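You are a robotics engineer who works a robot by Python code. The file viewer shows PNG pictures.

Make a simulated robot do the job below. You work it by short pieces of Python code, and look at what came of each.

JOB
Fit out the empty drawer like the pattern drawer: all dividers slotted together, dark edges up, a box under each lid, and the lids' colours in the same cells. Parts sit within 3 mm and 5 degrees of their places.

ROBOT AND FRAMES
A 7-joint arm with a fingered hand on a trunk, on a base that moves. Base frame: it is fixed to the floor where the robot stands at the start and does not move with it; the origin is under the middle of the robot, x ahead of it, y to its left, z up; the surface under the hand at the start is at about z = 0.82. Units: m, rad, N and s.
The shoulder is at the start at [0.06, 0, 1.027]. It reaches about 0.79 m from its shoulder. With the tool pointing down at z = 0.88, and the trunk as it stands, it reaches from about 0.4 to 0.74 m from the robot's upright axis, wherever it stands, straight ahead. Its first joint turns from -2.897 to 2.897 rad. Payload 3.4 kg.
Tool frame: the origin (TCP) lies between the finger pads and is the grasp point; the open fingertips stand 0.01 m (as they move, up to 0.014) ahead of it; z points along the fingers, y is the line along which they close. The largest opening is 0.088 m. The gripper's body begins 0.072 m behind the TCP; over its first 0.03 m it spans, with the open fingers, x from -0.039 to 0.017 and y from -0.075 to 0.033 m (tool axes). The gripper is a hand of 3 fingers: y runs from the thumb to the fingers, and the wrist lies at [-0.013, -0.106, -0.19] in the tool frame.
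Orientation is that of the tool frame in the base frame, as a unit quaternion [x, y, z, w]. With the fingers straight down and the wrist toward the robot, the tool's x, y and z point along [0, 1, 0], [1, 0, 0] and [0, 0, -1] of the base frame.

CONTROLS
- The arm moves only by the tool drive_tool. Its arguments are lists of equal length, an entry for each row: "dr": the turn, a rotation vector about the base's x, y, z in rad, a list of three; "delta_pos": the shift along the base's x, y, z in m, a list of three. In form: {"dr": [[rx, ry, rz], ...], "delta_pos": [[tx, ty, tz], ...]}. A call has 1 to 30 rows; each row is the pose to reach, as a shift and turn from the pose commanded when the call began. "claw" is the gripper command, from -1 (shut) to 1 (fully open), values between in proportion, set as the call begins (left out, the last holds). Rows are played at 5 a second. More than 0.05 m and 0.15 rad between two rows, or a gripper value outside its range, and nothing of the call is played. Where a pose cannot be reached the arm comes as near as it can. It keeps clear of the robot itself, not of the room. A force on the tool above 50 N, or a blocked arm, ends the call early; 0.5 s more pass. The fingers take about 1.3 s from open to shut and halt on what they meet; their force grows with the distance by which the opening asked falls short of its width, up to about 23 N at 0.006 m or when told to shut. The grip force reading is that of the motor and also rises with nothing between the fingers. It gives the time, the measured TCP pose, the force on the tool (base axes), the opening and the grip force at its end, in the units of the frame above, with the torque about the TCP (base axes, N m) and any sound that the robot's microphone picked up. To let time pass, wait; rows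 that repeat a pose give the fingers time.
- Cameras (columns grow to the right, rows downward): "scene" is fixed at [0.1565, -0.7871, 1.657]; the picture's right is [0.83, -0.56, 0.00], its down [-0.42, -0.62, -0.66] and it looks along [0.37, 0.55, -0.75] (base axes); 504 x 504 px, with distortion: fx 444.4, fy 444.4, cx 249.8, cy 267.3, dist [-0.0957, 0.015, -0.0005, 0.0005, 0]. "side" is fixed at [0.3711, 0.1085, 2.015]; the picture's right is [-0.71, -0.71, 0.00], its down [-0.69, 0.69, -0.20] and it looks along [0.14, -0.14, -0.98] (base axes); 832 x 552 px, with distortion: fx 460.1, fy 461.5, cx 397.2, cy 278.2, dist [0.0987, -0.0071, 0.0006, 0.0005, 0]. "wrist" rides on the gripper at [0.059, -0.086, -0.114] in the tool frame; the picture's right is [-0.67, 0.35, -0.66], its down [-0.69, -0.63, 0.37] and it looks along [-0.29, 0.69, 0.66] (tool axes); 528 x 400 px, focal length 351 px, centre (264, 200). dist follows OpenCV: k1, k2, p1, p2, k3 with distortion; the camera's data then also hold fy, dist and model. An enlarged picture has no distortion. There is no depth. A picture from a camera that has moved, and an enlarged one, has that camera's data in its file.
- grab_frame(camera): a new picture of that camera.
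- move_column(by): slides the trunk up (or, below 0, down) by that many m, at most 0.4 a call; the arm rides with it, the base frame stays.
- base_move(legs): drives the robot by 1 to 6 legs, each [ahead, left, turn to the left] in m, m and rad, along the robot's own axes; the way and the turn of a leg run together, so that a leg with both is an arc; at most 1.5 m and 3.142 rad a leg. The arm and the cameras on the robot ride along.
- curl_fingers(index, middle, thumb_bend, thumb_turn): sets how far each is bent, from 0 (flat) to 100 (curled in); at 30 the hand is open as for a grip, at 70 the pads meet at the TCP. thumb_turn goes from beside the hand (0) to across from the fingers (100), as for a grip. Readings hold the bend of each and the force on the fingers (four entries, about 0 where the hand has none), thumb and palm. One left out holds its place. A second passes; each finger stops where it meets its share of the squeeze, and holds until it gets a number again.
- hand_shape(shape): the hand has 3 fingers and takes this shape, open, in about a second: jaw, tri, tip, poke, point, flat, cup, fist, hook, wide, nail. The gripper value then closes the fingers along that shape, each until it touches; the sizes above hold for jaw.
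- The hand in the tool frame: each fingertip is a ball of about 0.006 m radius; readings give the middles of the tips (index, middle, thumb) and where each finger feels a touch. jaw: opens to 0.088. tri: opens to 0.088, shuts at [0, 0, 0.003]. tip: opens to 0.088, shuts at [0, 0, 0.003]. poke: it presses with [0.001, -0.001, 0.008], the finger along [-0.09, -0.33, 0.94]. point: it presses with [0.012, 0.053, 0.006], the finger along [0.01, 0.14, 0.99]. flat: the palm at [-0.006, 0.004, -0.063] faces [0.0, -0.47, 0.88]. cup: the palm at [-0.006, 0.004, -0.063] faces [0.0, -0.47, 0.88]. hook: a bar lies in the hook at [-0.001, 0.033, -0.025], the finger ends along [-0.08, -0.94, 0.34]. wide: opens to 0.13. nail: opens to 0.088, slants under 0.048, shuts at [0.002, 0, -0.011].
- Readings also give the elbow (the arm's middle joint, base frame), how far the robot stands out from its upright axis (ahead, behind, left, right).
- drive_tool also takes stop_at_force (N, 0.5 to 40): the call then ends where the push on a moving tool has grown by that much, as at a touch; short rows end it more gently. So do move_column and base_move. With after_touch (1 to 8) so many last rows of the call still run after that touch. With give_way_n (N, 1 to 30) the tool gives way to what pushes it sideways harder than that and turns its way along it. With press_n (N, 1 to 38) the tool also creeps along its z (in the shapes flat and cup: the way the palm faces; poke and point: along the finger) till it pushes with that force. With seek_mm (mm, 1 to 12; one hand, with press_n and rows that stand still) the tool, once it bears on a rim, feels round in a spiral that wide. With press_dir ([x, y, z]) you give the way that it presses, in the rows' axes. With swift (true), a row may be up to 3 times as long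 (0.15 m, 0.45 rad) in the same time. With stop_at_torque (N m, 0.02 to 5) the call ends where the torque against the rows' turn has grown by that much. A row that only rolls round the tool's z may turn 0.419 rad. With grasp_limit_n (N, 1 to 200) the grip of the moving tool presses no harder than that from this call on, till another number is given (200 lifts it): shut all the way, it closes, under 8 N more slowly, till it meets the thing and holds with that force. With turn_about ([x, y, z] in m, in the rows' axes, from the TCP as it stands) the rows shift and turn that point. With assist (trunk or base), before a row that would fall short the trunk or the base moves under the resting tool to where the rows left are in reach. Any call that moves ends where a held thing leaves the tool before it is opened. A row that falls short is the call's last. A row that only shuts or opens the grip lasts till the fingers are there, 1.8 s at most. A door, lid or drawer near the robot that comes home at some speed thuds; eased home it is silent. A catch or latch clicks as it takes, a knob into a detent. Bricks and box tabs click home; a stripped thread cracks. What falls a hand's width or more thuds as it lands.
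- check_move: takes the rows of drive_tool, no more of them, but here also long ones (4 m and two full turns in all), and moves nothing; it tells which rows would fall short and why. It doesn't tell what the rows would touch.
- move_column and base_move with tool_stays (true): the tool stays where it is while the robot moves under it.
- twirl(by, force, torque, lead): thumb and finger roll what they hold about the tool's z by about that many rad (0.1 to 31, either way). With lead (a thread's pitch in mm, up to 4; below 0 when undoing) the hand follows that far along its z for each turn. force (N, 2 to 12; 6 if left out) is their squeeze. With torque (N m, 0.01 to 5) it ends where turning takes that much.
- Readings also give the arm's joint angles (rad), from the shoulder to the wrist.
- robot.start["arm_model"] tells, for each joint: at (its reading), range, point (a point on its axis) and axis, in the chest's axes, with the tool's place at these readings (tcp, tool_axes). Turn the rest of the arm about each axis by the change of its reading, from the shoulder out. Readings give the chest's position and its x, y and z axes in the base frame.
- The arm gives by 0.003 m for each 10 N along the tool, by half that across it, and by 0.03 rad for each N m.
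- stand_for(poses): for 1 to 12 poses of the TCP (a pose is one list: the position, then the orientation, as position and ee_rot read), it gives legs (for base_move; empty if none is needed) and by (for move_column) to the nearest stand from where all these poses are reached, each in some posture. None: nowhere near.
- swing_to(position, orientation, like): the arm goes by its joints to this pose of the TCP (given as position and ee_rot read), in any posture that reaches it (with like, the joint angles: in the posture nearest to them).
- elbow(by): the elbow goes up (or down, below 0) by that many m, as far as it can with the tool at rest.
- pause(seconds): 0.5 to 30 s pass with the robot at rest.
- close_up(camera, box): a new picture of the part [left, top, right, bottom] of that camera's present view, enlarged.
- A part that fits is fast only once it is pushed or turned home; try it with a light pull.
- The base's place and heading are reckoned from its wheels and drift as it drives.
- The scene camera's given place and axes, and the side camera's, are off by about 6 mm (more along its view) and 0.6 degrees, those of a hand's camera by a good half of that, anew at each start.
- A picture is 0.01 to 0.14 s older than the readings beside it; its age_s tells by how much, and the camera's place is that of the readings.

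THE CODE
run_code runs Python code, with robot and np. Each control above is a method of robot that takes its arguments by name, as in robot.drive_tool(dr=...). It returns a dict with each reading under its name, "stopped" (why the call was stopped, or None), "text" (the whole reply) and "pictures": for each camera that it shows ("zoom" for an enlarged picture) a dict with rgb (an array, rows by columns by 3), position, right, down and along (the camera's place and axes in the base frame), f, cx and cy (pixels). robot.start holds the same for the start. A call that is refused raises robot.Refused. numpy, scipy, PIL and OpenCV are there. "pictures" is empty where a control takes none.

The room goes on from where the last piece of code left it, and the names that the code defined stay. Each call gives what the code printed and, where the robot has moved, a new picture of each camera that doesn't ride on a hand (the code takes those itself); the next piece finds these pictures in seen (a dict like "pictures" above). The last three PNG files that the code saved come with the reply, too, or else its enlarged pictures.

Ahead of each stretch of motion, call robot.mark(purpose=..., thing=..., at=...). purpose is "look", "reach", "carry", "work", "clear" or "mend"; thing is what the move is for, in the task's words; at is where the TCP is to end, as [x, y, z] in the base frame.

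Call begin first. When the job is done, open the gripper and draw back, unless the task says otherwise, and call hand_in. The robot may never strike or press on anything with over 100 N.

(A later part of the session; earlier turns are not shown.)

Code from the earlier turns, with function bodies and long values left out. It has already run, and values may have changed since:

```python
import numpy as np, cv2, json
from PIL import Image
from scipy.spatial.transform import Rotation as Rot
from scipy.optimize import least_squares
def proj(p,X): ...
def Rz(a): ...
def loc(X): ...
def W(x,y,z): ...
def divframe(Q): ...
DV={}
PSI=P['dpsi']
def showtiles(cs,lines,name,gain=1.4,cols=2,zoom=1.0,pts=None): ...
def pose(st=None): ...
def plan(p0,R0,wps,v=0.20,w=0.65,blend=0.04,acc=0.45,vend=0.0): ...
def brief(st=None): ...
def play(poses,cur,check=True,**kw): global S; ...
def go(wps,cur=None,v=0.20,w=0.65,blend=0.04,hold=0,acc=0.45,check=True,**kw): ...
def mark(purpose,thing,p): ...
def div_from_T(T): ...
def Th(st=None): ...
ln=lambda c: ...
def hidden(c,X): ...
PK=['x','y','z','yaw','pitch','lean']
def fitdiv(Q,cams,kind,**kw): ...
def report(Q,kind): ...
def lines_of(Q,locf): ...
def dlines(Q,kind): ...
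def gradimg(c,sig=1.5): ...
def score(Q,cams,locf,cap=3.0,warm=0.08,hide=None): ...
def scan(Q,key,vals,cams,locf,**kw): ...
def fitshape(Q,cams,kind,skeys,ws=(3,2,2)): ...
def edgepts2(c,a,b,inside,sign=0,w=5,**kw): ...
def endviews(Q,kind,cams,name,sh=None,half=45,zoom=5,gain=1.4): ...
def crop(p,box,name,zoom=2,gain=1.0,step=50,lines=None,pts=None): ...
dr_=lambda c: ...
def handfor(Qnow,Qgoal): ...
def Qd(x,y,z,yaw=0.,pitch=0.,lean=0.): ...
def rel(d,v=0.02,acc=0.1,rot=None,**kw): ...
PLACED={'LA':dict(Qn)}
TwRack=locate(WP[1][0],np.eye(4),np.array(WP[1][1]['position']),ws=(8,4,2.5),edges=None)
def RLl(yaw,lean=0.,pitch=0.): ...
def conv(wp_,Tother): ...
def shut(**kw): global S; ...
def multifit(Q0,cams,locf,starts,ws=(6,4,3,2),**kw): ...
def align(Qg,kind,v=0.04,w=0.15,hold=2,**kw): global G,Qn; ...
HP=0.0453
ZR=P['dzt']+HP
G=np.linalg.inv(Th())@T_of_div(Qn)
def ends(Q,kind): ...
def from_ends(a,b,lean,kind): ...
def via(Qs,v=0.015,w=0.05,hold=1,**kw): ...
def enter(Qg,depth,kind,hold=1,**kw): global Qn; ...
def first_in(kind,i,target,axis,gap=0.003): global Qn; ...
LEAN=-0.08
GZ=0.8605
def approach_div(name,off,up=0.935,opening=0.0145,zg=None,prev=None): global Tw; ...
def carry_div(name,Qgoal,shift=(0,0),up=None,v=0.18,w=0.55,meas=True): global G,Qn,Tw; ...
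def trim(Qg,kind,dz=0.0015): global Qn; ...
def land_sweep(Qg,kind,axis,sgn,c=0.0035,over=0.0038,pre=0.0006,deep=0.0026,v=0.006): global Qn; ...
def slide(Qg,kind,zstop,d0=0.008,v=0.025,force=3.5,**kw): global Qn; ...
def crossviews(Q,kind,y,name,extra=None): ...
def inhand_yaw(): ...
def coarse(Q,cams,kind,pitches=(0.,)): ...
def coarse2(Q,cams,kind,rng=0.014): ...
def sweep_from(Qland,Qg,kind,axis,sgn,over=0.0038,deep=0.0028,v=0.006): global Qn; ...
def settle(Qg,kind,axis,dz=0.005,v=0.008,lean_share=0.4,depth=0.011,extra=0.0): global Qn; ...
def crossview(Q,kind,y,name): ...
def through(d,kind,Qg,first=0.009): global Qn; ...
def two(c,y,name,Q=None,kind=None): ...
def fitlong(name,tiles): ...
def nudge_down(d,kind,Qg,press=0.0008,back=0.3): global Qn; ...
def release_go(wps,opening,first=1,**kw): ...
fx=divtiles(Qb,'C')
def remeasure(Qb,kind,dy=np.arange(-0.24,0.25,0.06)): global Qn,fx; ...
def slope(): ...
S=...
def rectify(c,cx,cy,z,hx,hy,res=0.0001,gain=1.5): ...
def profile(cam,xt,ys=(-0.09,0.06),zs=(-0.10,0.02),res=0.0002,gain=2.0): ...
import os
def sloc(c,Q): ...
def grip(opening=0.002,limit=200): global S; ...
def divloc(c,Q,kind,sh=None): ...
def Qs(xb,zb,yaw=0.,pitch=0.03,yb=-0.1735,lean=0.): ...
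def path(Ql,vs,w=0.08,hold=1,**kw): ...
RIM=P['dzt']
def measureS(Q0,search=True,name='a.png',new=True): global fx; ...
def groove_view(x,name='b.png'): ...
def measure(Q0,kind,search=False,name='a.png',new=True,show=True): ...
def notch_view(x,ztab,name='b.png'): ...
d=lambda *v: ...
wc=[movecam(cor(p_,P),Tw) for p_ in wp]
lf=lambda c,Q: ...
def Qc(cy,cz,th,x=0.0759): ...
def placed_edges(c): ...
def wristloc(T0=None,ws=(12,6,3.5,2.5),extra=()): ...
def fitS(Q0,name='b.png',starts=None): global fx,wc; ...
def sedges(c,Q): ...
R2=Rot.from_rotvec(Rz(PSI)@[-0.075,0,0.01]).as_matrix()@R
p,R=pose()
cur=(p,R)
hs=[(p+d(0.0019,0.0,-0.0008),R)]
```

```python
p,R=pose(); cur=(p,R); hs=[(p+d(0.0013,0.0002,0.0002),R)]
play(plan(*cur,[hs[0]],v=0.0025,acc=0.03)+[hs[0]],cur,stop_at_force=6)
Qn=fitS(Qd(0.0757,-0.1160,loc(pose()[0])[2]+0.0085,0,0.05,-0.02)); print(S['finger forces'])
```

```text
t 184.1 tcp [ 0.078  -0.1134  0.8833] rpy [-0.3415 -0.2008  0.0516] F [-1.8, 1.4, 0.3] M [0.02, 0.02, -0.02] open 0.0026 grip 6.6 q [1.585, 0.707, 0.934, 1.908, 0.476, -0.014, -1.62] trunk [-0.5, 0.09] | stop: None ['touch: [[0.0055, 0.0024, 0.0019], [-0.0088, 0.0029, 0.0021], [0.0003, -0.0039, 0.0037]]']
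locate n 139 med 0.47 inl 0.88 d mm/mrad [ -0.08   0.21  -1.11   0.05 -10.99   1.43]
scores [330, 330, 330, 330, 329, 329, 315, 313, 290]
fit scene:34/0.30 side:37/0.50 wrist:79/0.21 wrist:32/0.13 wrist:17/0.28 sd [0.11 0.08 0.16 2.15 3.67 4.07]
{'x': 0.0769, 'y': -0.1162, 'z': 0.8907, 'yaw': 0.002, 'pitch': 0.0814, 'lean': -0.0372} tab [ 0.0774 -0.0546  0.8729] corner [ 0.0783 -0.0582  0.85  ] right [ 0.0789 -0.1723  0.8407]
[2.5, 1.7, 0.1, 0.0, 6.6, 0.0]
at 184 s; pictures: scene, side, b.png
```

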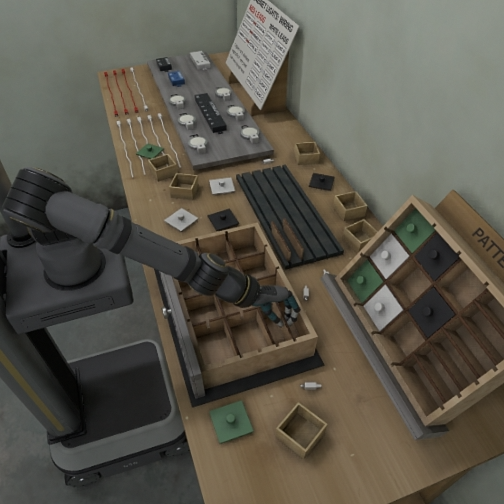

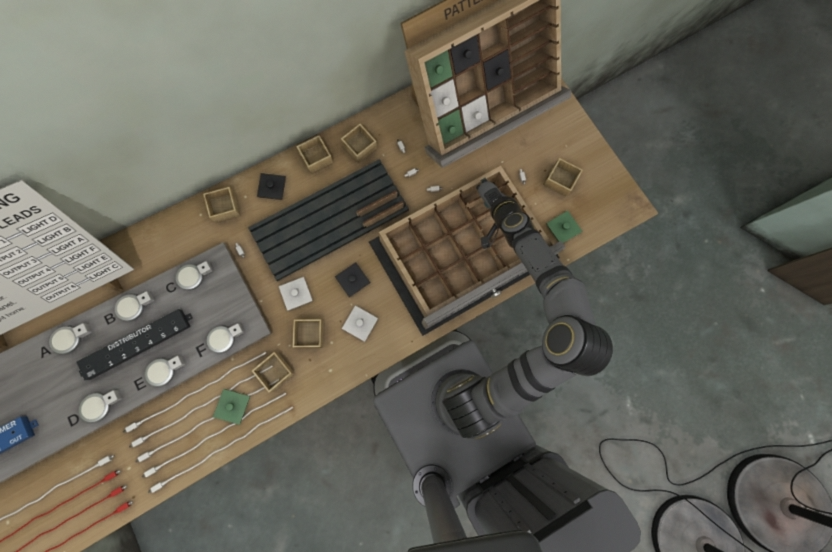

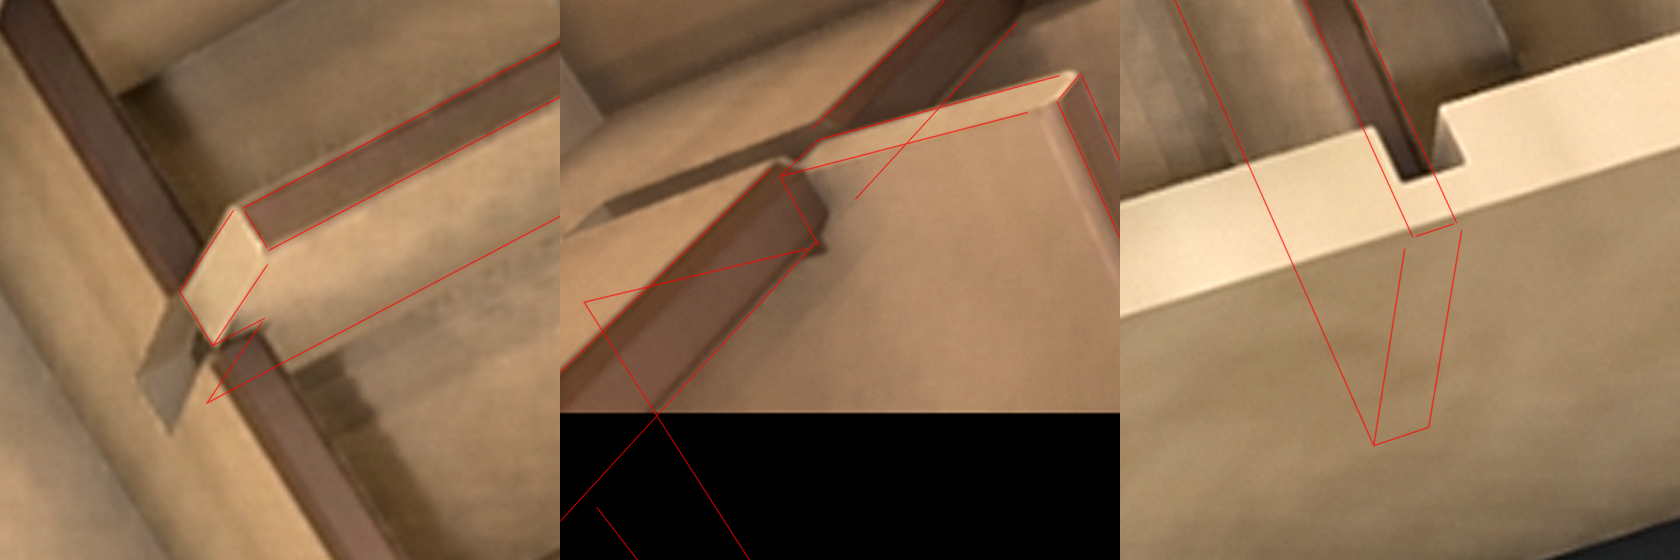

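```python
mark('carry','short divider',W(0.076,-0.112,0.867))
p,R=pose()
go([(p+d(-0.0014,0.0012,-0.004),R),(p+d(-0.0016,0.0026,-0.0175),R)],v=0.018,acc=0.08,blend=0.002,hold=1,stop_at_force=5)
Qn=fitS(Qd(0.0760,-0.1145,loc(pose()[0])[2]+0.0085,0,0.01,0)); print(S['finger forces'])
```

```text
t 186.3 tcp [ 0.0775 -0.1127  0.8656] rpy [-0.3444 -0.2015  0.0504] F [-1.3, -0.2, 2.2] M [-0.02, 0.02, -0.01] open 0.0034 grip 4.3 q [1.593, 0.768, 0.946, 1.916, 0.443, -0.061, -1.637] trunk [-0.5, 0.09] | stop: None ['touch: [[0.0047, 0.0032, 0.0016], [-0.0087, 0.0028, 0.0017], [-0.0004, -0.0024, 0.0039]]']
locate n 101 med 0.47 inl 0.76 d mm/mrad [ -0.14  -0.42  -1.9   12.24  11.62 -12.91]
scores [262, 262, 262, 261, 261, 261, 236, 236, 236]
fit scene:36/0.18 side:36/0.47 wrist:62/0.41 wrist:18/0.32 wrist:25/0.47 sd [0.1  0.09 0.17 1.85 3.36 5.23]
{'x': 0.0764, 'y': -0.113, 'z': 0.8762, 'yaw': 0.0034, 'pitch': 0.0205, 'lean': -0.0401} tab [ 0.077  -0.0525  0.8547] corner [ 0.0779 -0.0575  0.8321] right [ 0.0784 -0.172   0.8297]
[1.7, 1.6, 0.0, 0.0, 3.8, 0.0]
at 186 s; pictures: scene, side, b.png
```

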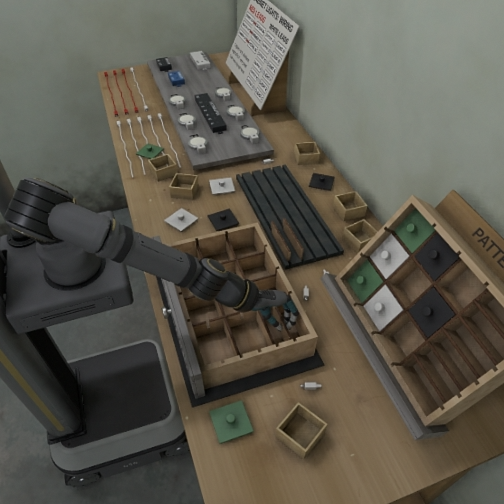

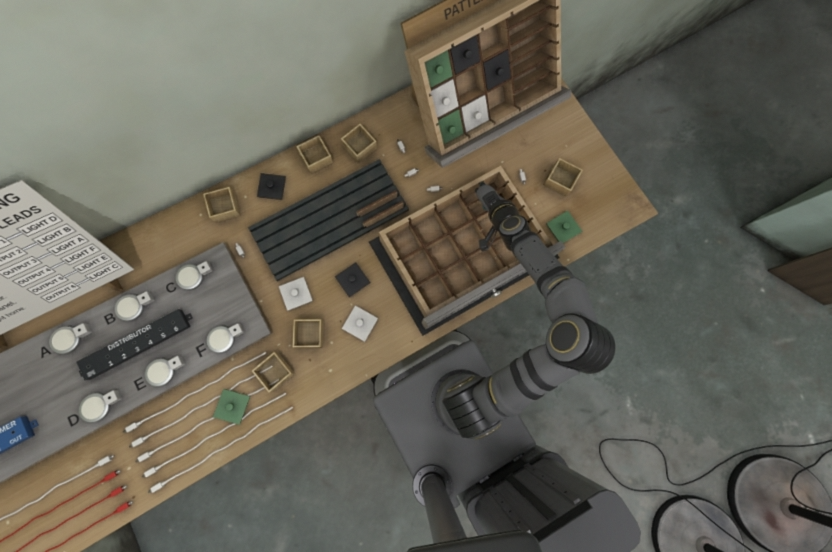

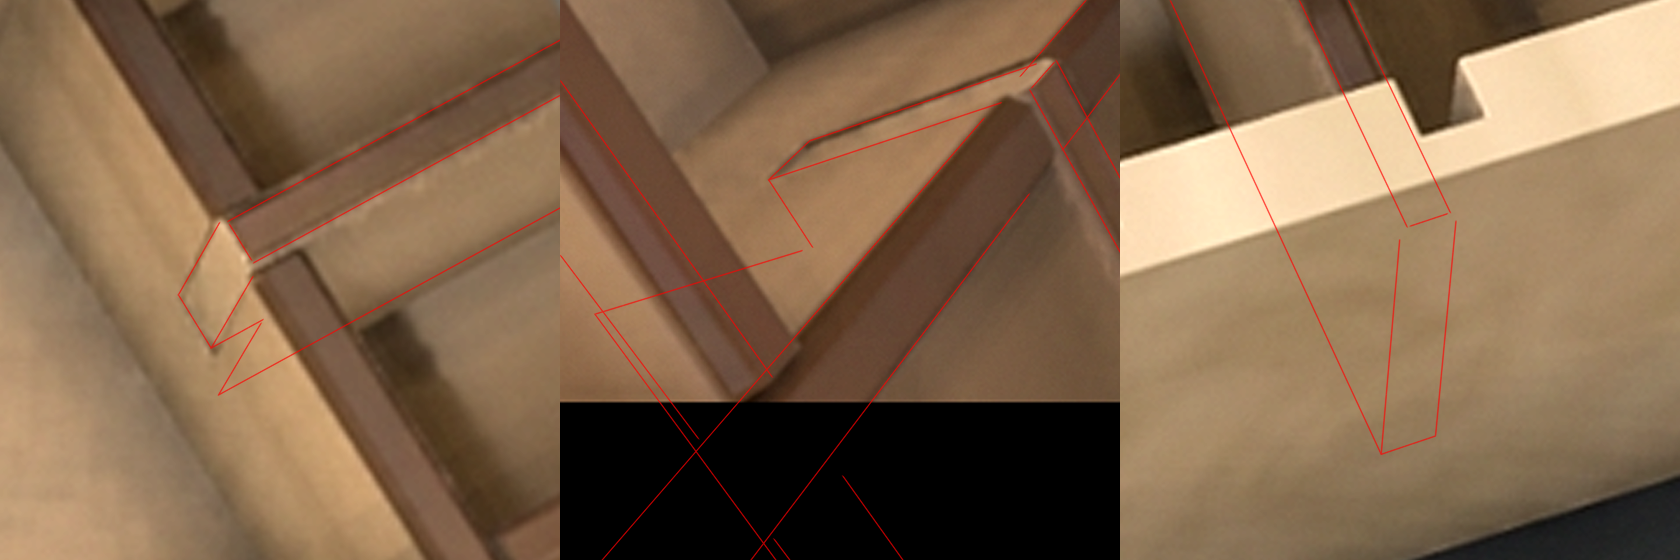

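```python
PLACED['S3']=Qd(0.0761,-0.1132,0.876,0,0,0)
name='S2'; dv=DV[name]; p,R=pose(); l=loc(p); Rg=RLl(0,LEAN)
tgt=conv((W(dv['x']+0.0005,dv['y'],GZ),Rg),TwRack)
mark('reach','short divider',tgt[0])
release_go([(W(l[0]-0.002,l[1],0.935),R),(tgt[0]+[0,0,0.06],tgt[1]),tgt],0.013,blend=[0.025,0.022])
Tw=TwRack.copy(); brief(); print(S['fingertips'])
a,c=profile('scene',-0.012); Image.fromarray(a).save('a.png')
```

```text
t 190.4 tcp [0.2062 0.1445 0.8603] rpy [ 0.0048 -0.0662  0.0029] F [0.2, -0.3, -0.4] M [0.0, -0.03, 0.02] open 0.0141 grip 0.0 q [0.326, 0.599, 0.168, 1.696, 0.344, 0.155, -0.536] trunk [-0.5, 0.09] | stop: None []
t 190.4 tcp [0.2054 0.1445 0.8596] rpy [ 0.0043 -0.077   0.0005] F [0.2, -0.3, -0.4] M [0.0, -0.03, 0.02] open 0.0141 grip 0.0 q [0.326, 0.599, 0.168, 1.696, 0.344, 0.155, -0.536] trunk [-0.5, 0.09] | stop: None []
[[0.0044, 0.0121, 0.0031], [-0.0086, 0.0125, 0.0024], [-0.0001, -0.0141, 0.0032]]
at 190 s; pictures: scene, side, a.png
```

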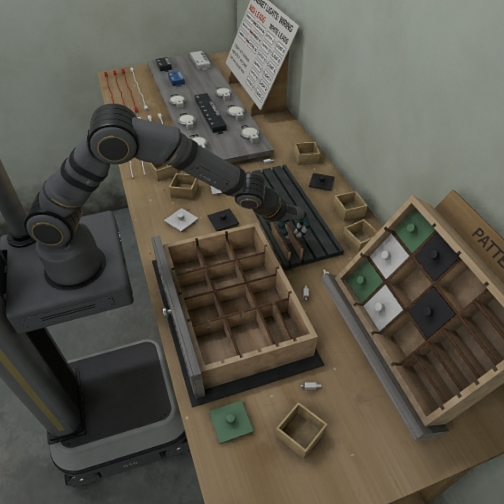

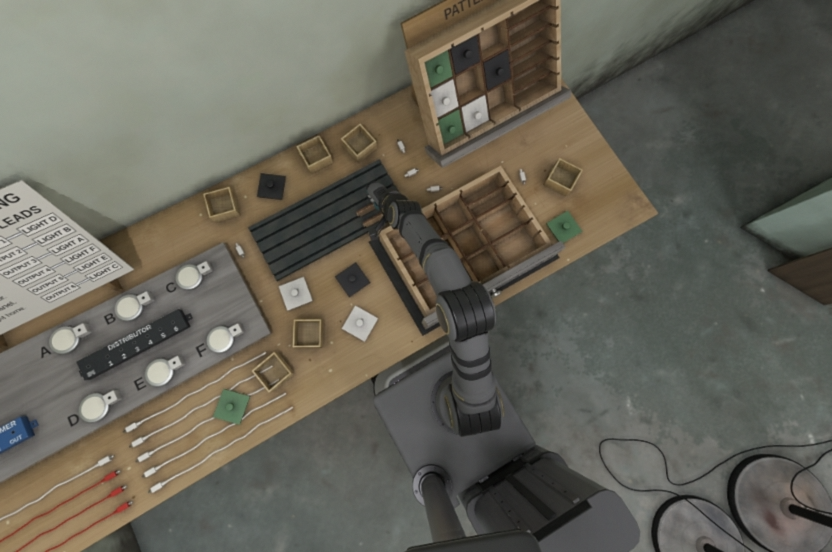

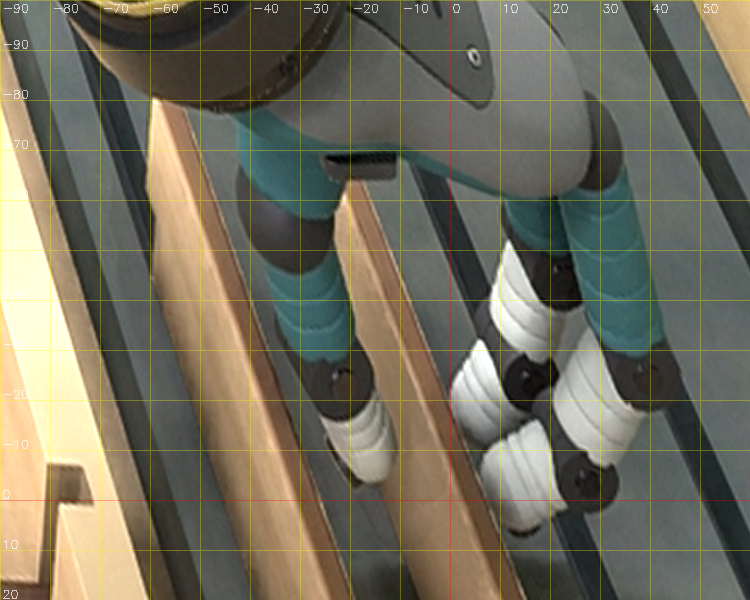

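```python
grip(0.0001)
Qg=Qd(0.0,-0.1148,ZR,0,0,0)
if S['grasp_force']>6:
    carry_div('S2',{**Qg,'x':0.0022,'z':ZR+0.004},meas=False)
    Qn=fitS(div_from_T(Th()@G),starts=[dict(yaw=a,pitch=b) for a in (-0.12,-0.06,0,0.06,0.12) for b in (-0.03,0.03)])
```

```text
t 191.7 tcp [0.2053 0.1445 0.8595] rpy [ 0.0043 -0.077   0.0005] F [0.9, -0.1, 0.8] M [0.03, 0.0, -0.05] open 0.0026 grip 22.7 q [0.328, 0.599, 0.168, 1.698, 0.344, 0.155, -0.536] trunk [-0.5, 0.09] | stop: None ['mean force: [0.02, -0.07, 0.2]', 'touch: [[0.0063, 0.0029, 0.0035], [-0.0094, 0.003, 0.0017], [0.0003, -0.0026, 0.0019]]']
[14.5, 6.3, 0.0, 0.0, 20.3, 0.0] [[0.0056, 0.006, 0.0025], [-0.0094, 0.0074, 0.0029], [0.0005, -0.0053, 0.0023]] [70.0, 70.0, 69.0, 100.0]
t 195.2 tcp [-0.0003 -0.113   0.9359] rpy [ 0.0012 -0.0846 -0.0038] F [1.2, -0.5, -0.5] M [-0.04, 0.02, -0.01] open 0.0019 grip 22.9 q [1.117, 0.353, 0.129, 1.798, 0.864, 0.763, -1.574] trunk [-0.5, 0.09] | stop: None ['mean force: [0.34, -0.05, -0.88]', 'touch: [[0.0054, 0.0026, 0.003], [-0.0115, 0.0031, 0.002], [-0.0002, -0.0029, 0.0019]]']
[[0.0056, 0.006, 0.0025], [-0.0115, 0.0072, 0.002], [0.0005, -0.0053, 0.0023]] [14.7, 7.2, 0.1, 0.1, 22.0, 0.0]
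locate n 235 med 0.38 inl 0.86 d mm/mrad [ -1.35  -0.59  -0.91  -0.36 -12.36   0.71]
scores [216, 209, 196, 193, 193, 181, 177, 157, 144, 142]
fit scene:40/0.65 side:25/0.48 wrist:23/0.25 wrist:38/0.25 wrist:29/0.90 sd [0.21 0.15 0.33 2.78 6.03 6.05]
{'x': 0.003, 'y': -0.1167, 'z': 0.9457, 'pitch': -0.0384, 'lean': 0.0643, 'yaw': -0.0126} tab [ 0.0021 -0.0576  0.9207] corner [ 0.0006 -0.064   0.8985] right [-0.0006 -0.1784  0.9028]
at 195 s; pictures: scene, side, b.png
```

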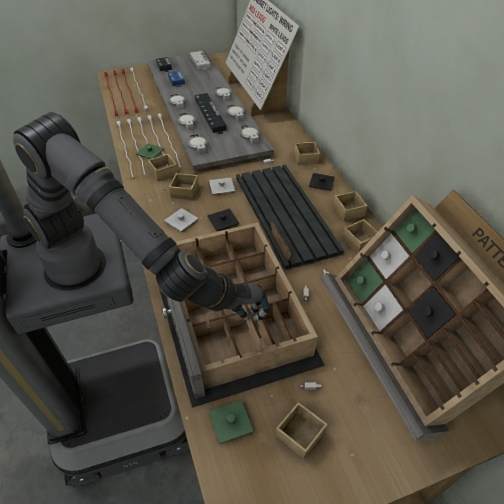

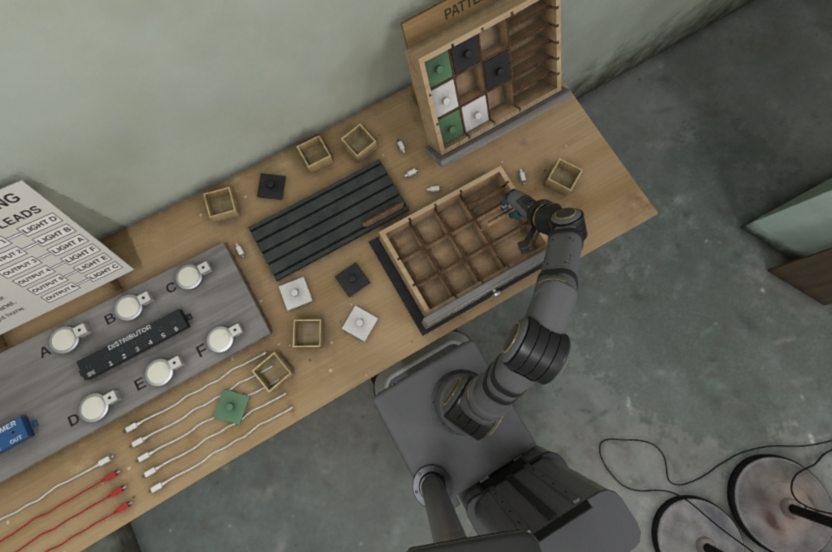

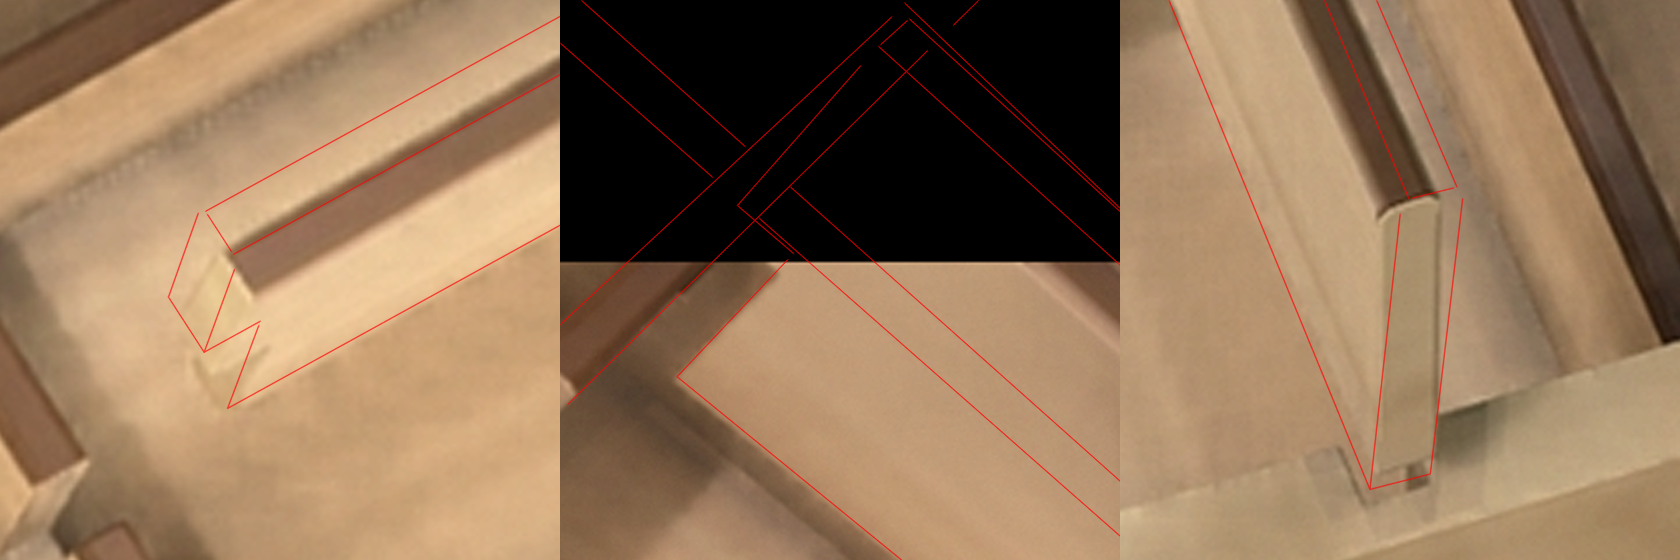

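```python
def fullS(Q0):
    import io,contextlib
    with contextlib.redirect_stdout(io.StringIO()): Q=measureS(Q0,name='_m.png')
    os.remove('_m.png')
    return fitS(Q,starts=[dict(),dict(z=0.002,x=-0.0005,y=0.0007),dict(z=-0.002,x=0.0005,y=-0.0007),dict(pitch=0.025),dict(pitch=-0.025),dict(y=-0.0015),dict(y=0.0015)])
Qn=fullS({**div_from_T(Th()@G),'lean':-0.02})
```

```text
locate n 236 med 0.39 inl 0.85 d mm/mrad [ -1.35  -0.58  -0.89  -0.47 -12.23   0.6 ]
scores [392, 392, 392, 391, 391, 391, 391]
fit scene:61/0.48 side:43/0.59 wrist:22/0.28 wrist:54/0.55 wrist:35/0.46 sd [0.13 0.11 0.24 1.99 5.47 3.78]
{'x': 0.0003, 'y': -0.1168, 'z': 0.9437, 'yaw': 0.0051, 'pitch': -0.033, 'lean': -0.013} tab [ 0.0003 -0.0576  0.919 ] corner [ 0.0006 -0.0638  0.8967] right [ 0.0012 -0.1782  0.9004]
at 195 s; pictures: b.png
```

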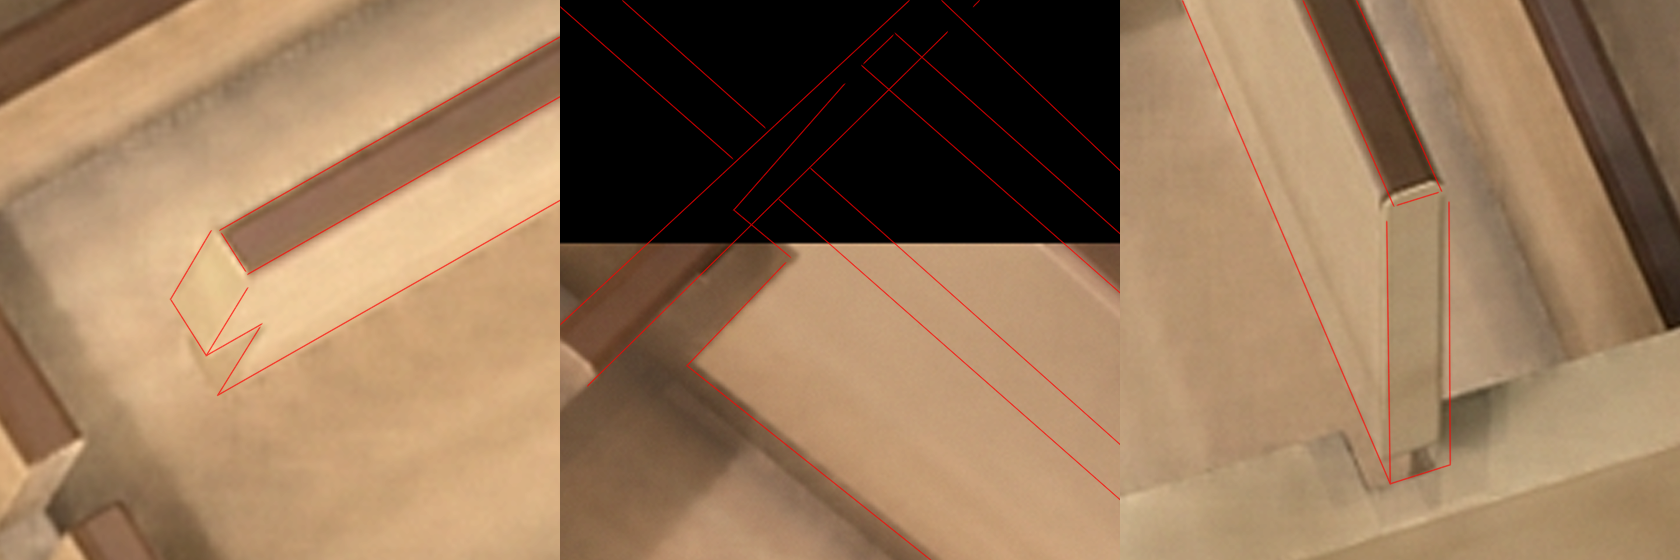

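```python
Q_=measureS({**Qn,'y':Qn['y']+0.001,'pitch':-0.015})
lf=lambda c,Q:sedges(c,Q)
Q_=multifit(Q_,fx,lf,[dict(z=a,x=-0.25*a,y=0.3*a,pitch=b) for a in (-0.001,0,0.001,0.002) for b in (-0.02,0,0.02)],ws=(5,3,2),prior=(0.01,0.01,0.01,0.1,0.1,0.1)); print(Q_,ends(Q_,'S')); endviews(Q_,'S',fx,'b.png')
```

```text
[298, 298, 298, 293, 293, 292, 292, 288, 283, 272]
fit scene:68/0.55 side:43/0.49 sd [0.14 0.22 0.45 2.54 7.83 4.64]
{'x': 0.0002, 'y': -0.1167, 'z': 0.9441, 'yaw': -0.0008, 'pitch': -0.0589, 'lean': -0.0078} (array([ 0.0006, -0.0595,  0.8954]), array([ 0.0005, -0.1793,  0.9025]))
scores [255, 255, 255, 255, 255, 255, 255, 255, 255, 253, 250, 250]
{'x': np.float64(0.0002218036374906812), 'y': np.float64(-0.11672631026187037), 'z': np.float64(0.9441486844241478), 'yaw': np.float64(-0.0006466096367930531), 'pitch': np.float64(-0.058618881579145354), 'lean': np.float64(-0.007560680450649072)} (array([ 0.0006, -0.0595,  0.8954]), array([ 0.0005, -0.1793,  0.9024]))
at 195 s; pictures: a.png, b.png
```

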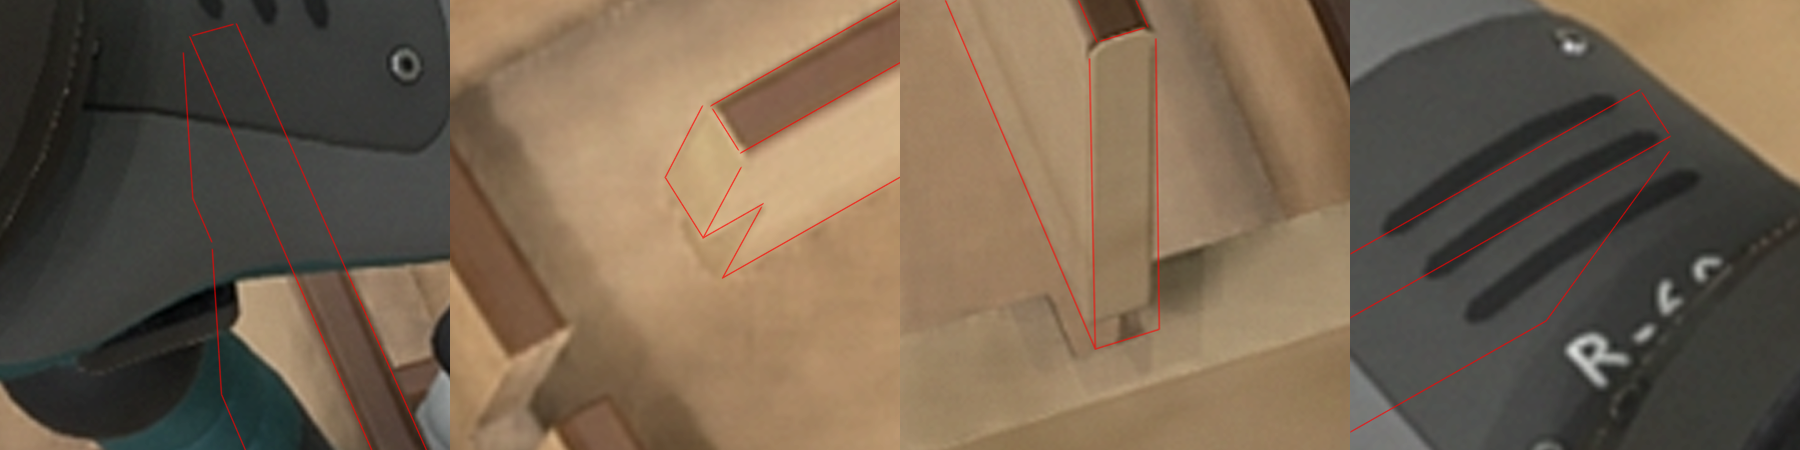

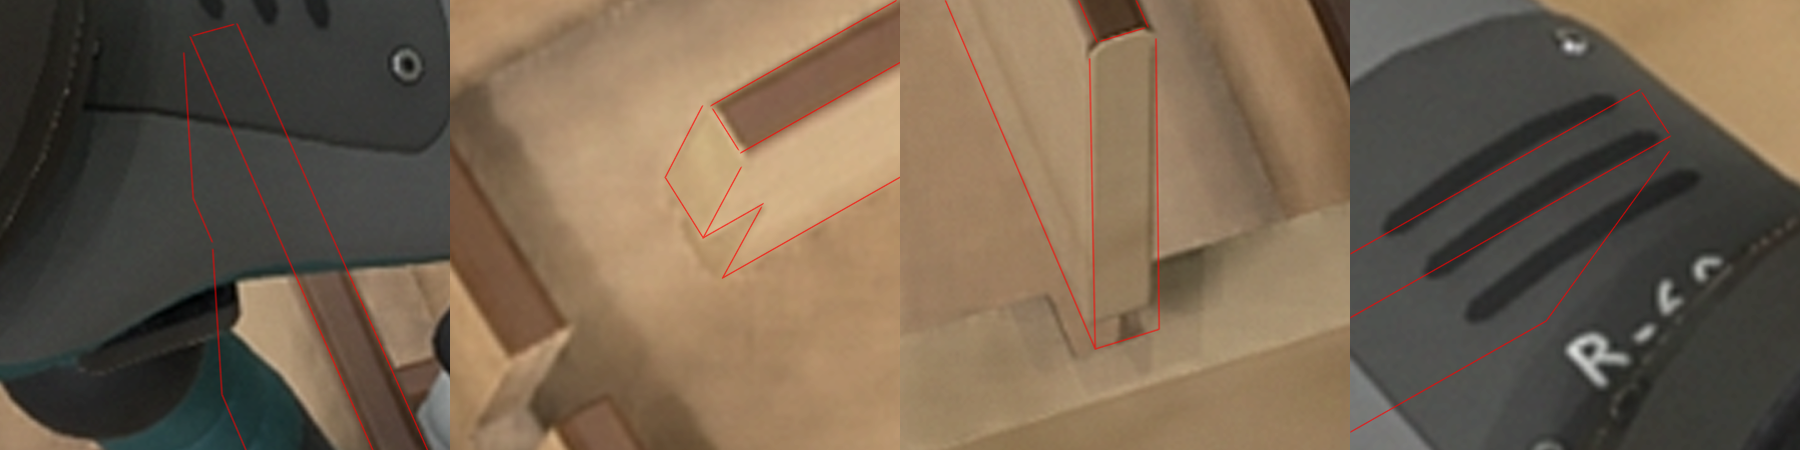

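```python
Q_=multifit({**Q_,'pitch':0.01,'y':-0.1160,'z':0.9455},fx,lf,[dict(z=a,x=-0.25*a,y=0.3*a+b) for a in (-0.002,0,0.002) for b in (-0.001,0,0.001)],ws=(5,3,2),prior=(0.01,0.01,0.01,0.1,0.003,0.1)); print({k:round(float(v),4) for k,v in Q_.items()},ends(Q_,'S'), div_from_T(Th()@G)); endviews(Q_,'S',fx,'b.png')
showtiles([wc[0],wc[1],wc[2],wc[3]],lambda c:lines_of(Q_,lf)(c),'c.png',gain=1.8,zoom=1.3)
```

```text
scores [249, 249, 249, 249, 249, 243, 243, 243, 242]
{'x': 0.0, 'y': -0.1153, 'z': 0.9454, 'yaw': 0.0176, 'pitch': 0.0094, 'lean': -0.0085} (array([-0.0006, -0.0549,  0.9007]), array([ 0.0015, -0.1749,  0.8996])) {'x': np.float64(0.0031111332874035), 'y': np.float64(-0.1158832537261902), 'z': np.float64(0.9479938920430578), 'pitch': np.float64(-0.0025838075602965635), 'lean': np.float64(0.0031713965456061644), 'yaw': np.float64(-0.0020795356539357207)}
at 195 s; pictures: b.png, c.png
```

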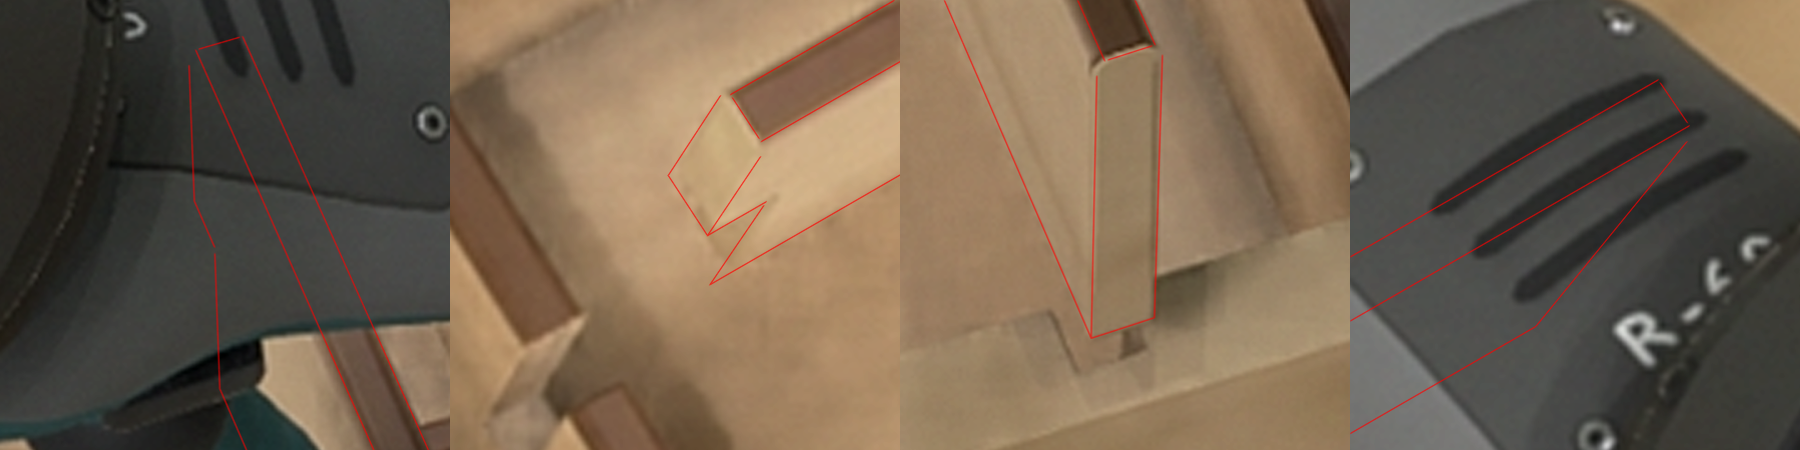

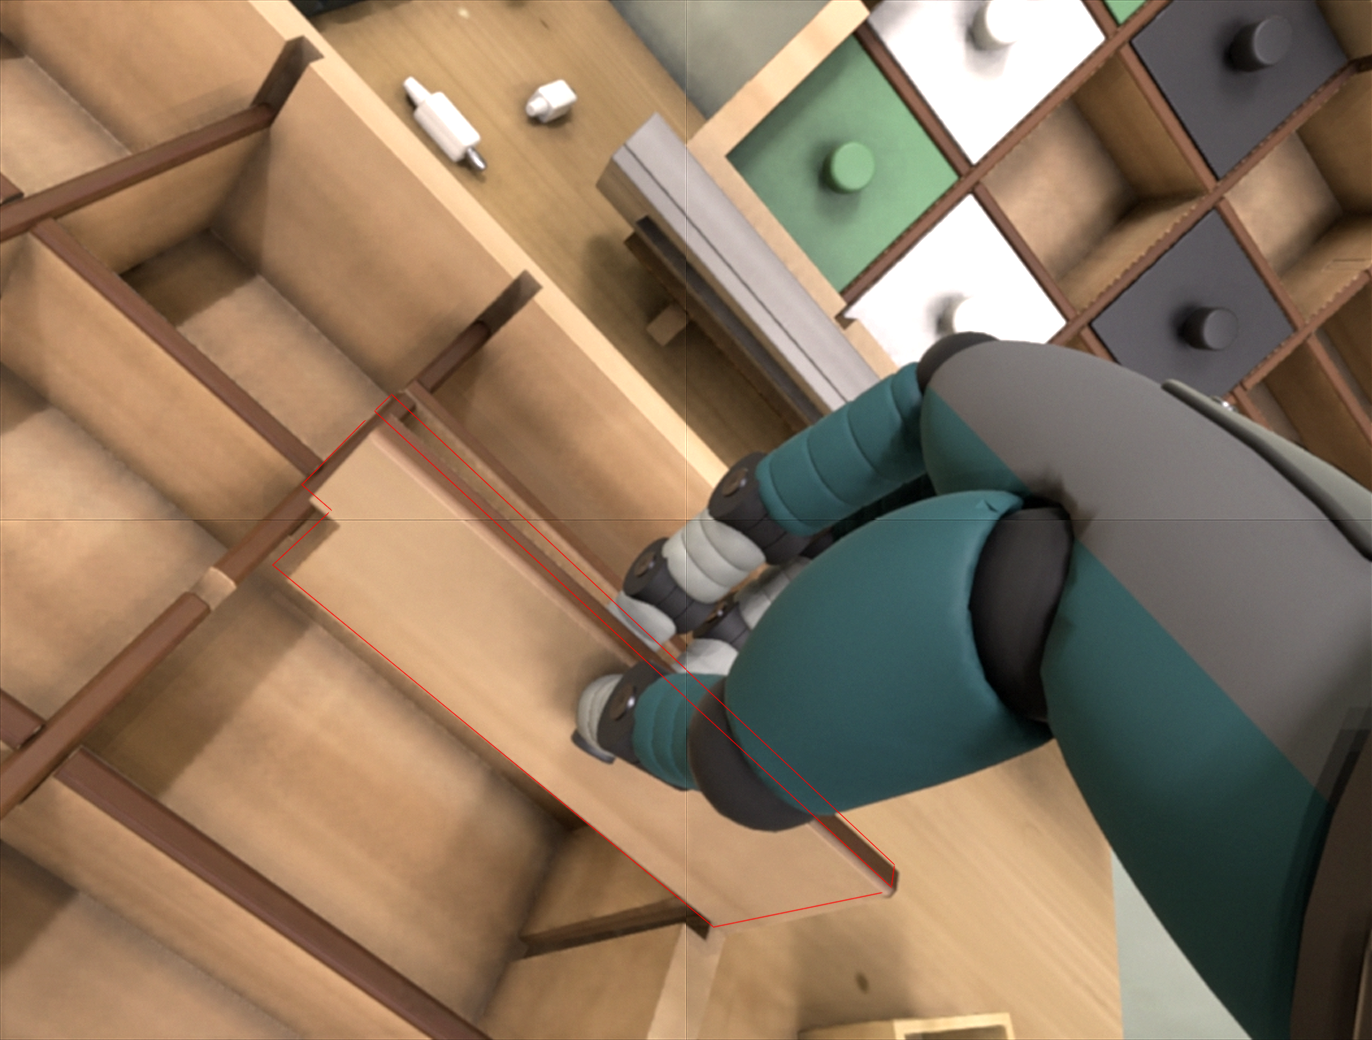

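```python
SS=dict(L=0.12,H=0.0440,nd=0.0222,tb=0.0058,f=0.0023,t=0.003)
def sedges(c,Q,sh=None):
    sh=sh or SS
    o,R=divframe(Q); v=R.T@(np.asarray(c['position'])-o); s=1 if v[0]>0 else -1; t=sh['t']; y=sh['L']/2; H=sh['H']; nd=sh['nd']; f=sh['f']; tb=sh['tb']
    wr=c['cam']=='wrist'
    E=[((-s*f,y,0),(-s*f,-y,0),(0,0,0),0 if wr else -1),((s*f,y,0),(s*f,-y,0),(0,0,0),-1)]
    for e in (1,-1):
        E.append(((-0.002,e*y,0),(0.002,e*y,0),(0,e*(y-0.004),0),-1)); zb=-nd if e>0 else -H
        E.append(((s*t,e*y,-0.002),(s*t,e*y,zb),(s*t,e*(y-0.004),zb/2),0))
        if e*(v[1]-e*0.06)>(0.012 if wr else 0.08):
            E.append(((-s*t,e*y,-0.002),(-s*t,e*y,zb),(0,e*y,zb/2),0)); E.append(((-t,e*y,zb),(t,e*y,zb),(0,e*y,zb/2),0))
    if abs(v[0])/np.hypot(v[0],v[2])>0.06:
        E.append(((s*t,y-tb,-H),(s*t,-y,-H),(s*t,0,-0.03),0)); E.append(((s*t,y-tb,-nd-0.001),(s*t,y-tb,-H),(s*t,y-0.012,-0.03),0)); E.append(((s*t,y,-nd),(s*t,y-tb,-nd),(s*t,y,-0.01),0))
    return [(np.array(a,float),np.array(b,float),np.array(i,float),sg) for a,b,i,sg in E]
def fitshape(Q,sh,cams,edgef,skeys,ws=(5,3,2,2),sp=0.001):
    Q=dict(Q); sh=dict(sh); sh0=dict(sh)
    for w in ws:
        o,R=divframe(Q); data=[]
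        for c in cams:
            I=[];U=[]
            for j,(a,b,i,sg) in enumerate(edgef(c,Q,sh)):
                for u in edgepts2(c,o+R@a,o+R@b,o+R@i,sg,w=w*c.get('ws',1),warm=0.1): I.append(j);U.append(u)
            if U: data.append((c,np.array(I),np.array(U)))
        Qf=dict(Q)
        def res(x):
            Z=dict(zip(PK,x[:6])); s2={**sh,**dict(zip(skeys,x[6:]))}; o,R=divframe(Z); r=[]
            for c,I,U in data:
                E=edgef(c,Qf,s2); A=np.array([e[0] for e in E])[I]; B=np.array([e[1] for e in E])[I]
                a=proj(c,o+A@R.T); t=proj(c,o+B@R.T)-a; t/=np.linalg.norm(t,axis=1)[:,None]
                r.append(((U-a)[:,1]*t[:,0]-(U-a)[:,0]*t[:,1])/c.get('sg',1.0))
            return np.concatenate(r+[np.array([(x[6+i]-sh0[k])/sp for i,k in enumerate(skeys)])])
        s=least_squares(res,[Q[k] for k in PK]+[sh[k] for k in skeys],x_scale=0.001,loss='cauchy',f_scale=max(0.5,w/4))
        Q.update(zip(PK,s.x[:6])); sh.update(zip(skeys,s.x[6:]))
    print({k:round(float(v),4) for k,v in {**Q,**sh}.items()},np.median(np.abs(s.fun)).round(2)); return Q,sh
for pi in (-0.03,-0.015):
    Q_,sh_=fitshape({**Qn,'pitch':pi,'y':-0.1160,'z':0.9445,'x':0.0001},SS,fx+wc,sedges,['L','H','nd','tb','f'])
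lf2=lambda c,Q:sedges(c,Q,sh_)
showtiles([wc[0],wc[1],wc[2],wc[3]],lambda c:lines_of(Q_,lf2)(c),'c.png',gain=1.8,zoom=1.3); SS0=dict(SS); SS=sh_; endviews(Q_,'S',fx,'b.png')
```

```text
{'x': 0.0003, 'y': -0.1166, 'z': 0.9434, 'yaw': 0.0043, 'pitch': -0.0312, 'lean': -0.0025, 'L': 0.1194, 'H': 0.0434, 'nd': 0.0224, 'tb': 0.0059, 'f': 0.0025, 't': 0.003} 0.22
{'x': 0.0003, 'y': -0.1165, 'z': 0.9434, 'yaw': 0.0043, 'pitch': -0.0312, 'lean': -0.0024, 'L': 0.1194, 'H': 0.0434, 'nd': 0.0224, 'tb': 0.0059, 'f': 0.0025, 't': 0.003} 0.23
at 195 s; pictures: c.png, b.png
```

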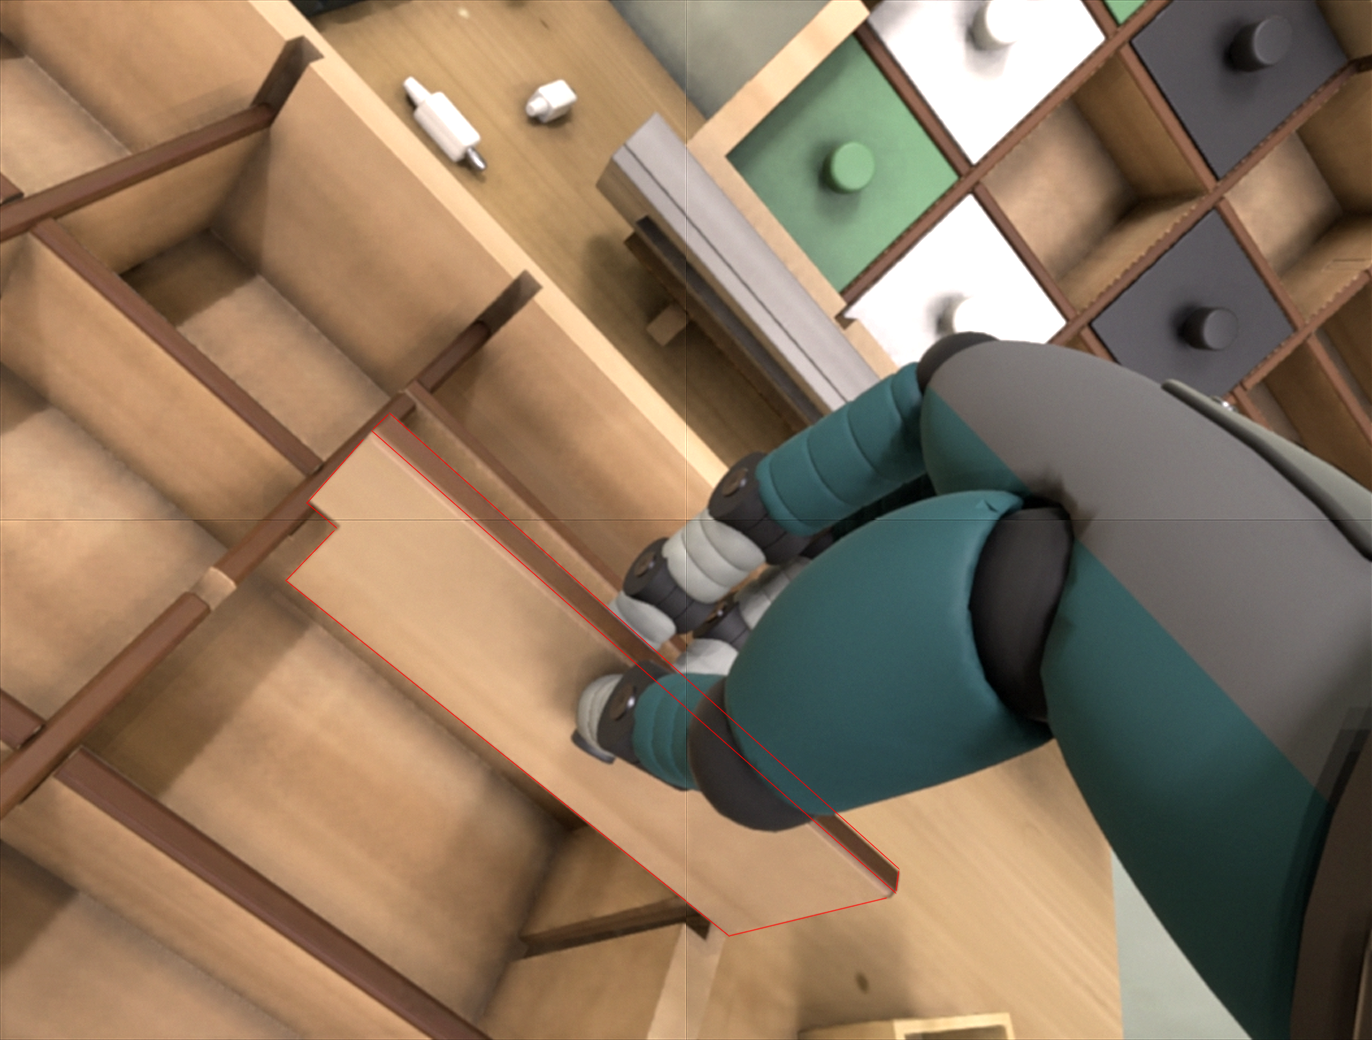

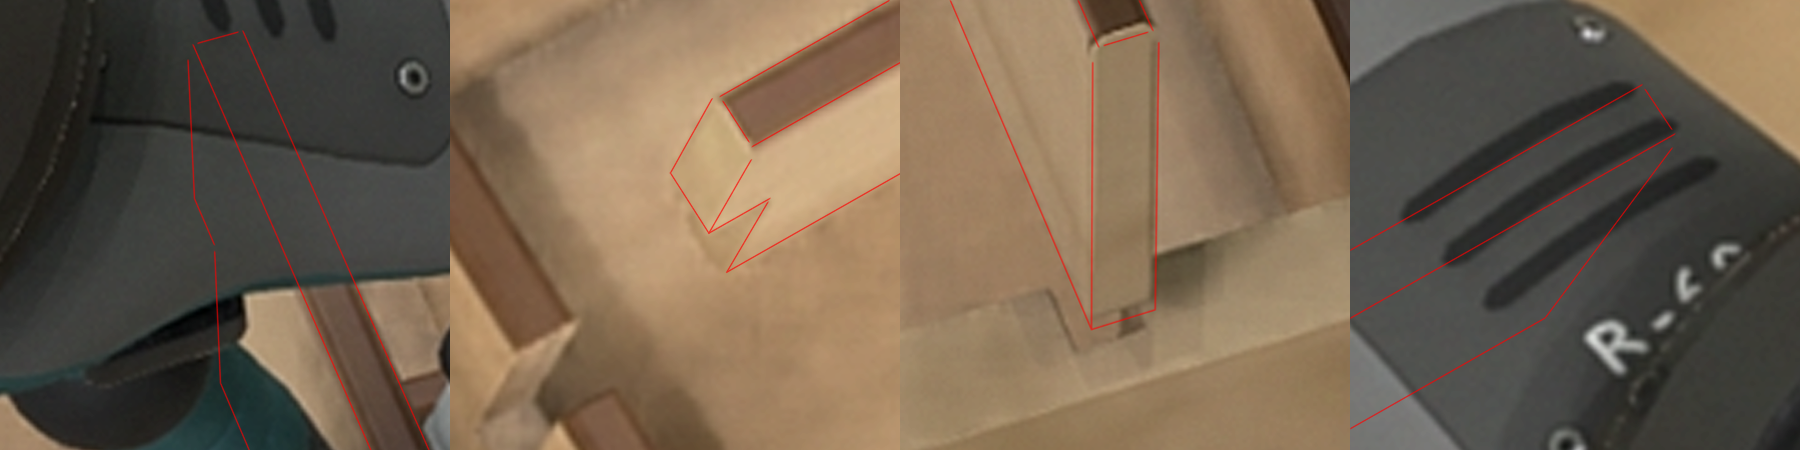

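```python
SS=dict(L=0.1195,H=0.0438,nd=0.0224,tb=0.0059,f=0.0024,t=0.003)
Qn=Qd(0.0001,-0.1160,0.9440,0.005,-0.025,-0.004)
x0=0.0001
Q1=Qs(x0+0.0014,RIM-0.0005,0.0,0.005,yb=-0.1742); Q2=Qs(x0-0.0015,RIM-0.0032,0.0,0.005,yb=-0.1742)
path([Q1,Q2],[0.014,0.005],stop_at_force=6)
Qn=fullS(Q2); groove_view(0.0,'c.png'); print(S['finger forces'])
```

```text
t 197.2 tcp [ 0.0011 -0.1104  0.9343] rpy [ 0.0329 -0.0725  0.0002] F [0.1, -0.5, 0.3] M [-0.01, -0.03, 0.01] open 0.0019 grip 22.9 q [1.122, 0.37, 0.129, 1.794, 0.871, 0.778, -1.574] trunk [-0.5, 0.09] | stop: None ['touch: [[0.0048, 0.0033, 0.0029], [-0.0114, 0.0032, 0.0025], [-0.0007, -0.0026, 0.0013]]']
locate n 218 med 0.35 inl 0.87 d mm/mrad [ -0.38  -0.85  -1.66   0.59 -13.19   1.18]
scores [395, 395, 395, 395, 395, 395, 395]
fit scene:62/0.22 side:41/0.40 wrist:25/0.16 wrist:52/0.18 wrist:31/0.20 sd [0.1  0.1  0.21 1.72 4.28 2.75]
{'x': -0.0007, 'y': -0.1148, 'z': 0.9383, 'yaw': 0.0092, 'pitch': 0.0047, 'lean': -0.0064} tab [-0.0012 -0.0547  0.9158] corner [-0.001  -0.0601  0.8933] right [ 0.0001 -0.1746  0.8927]
[14.8, 7.1, 0.0, 0.0, 21.9, 0.0]
at 197 s; pictures: scene, side, b.png, c.png
```

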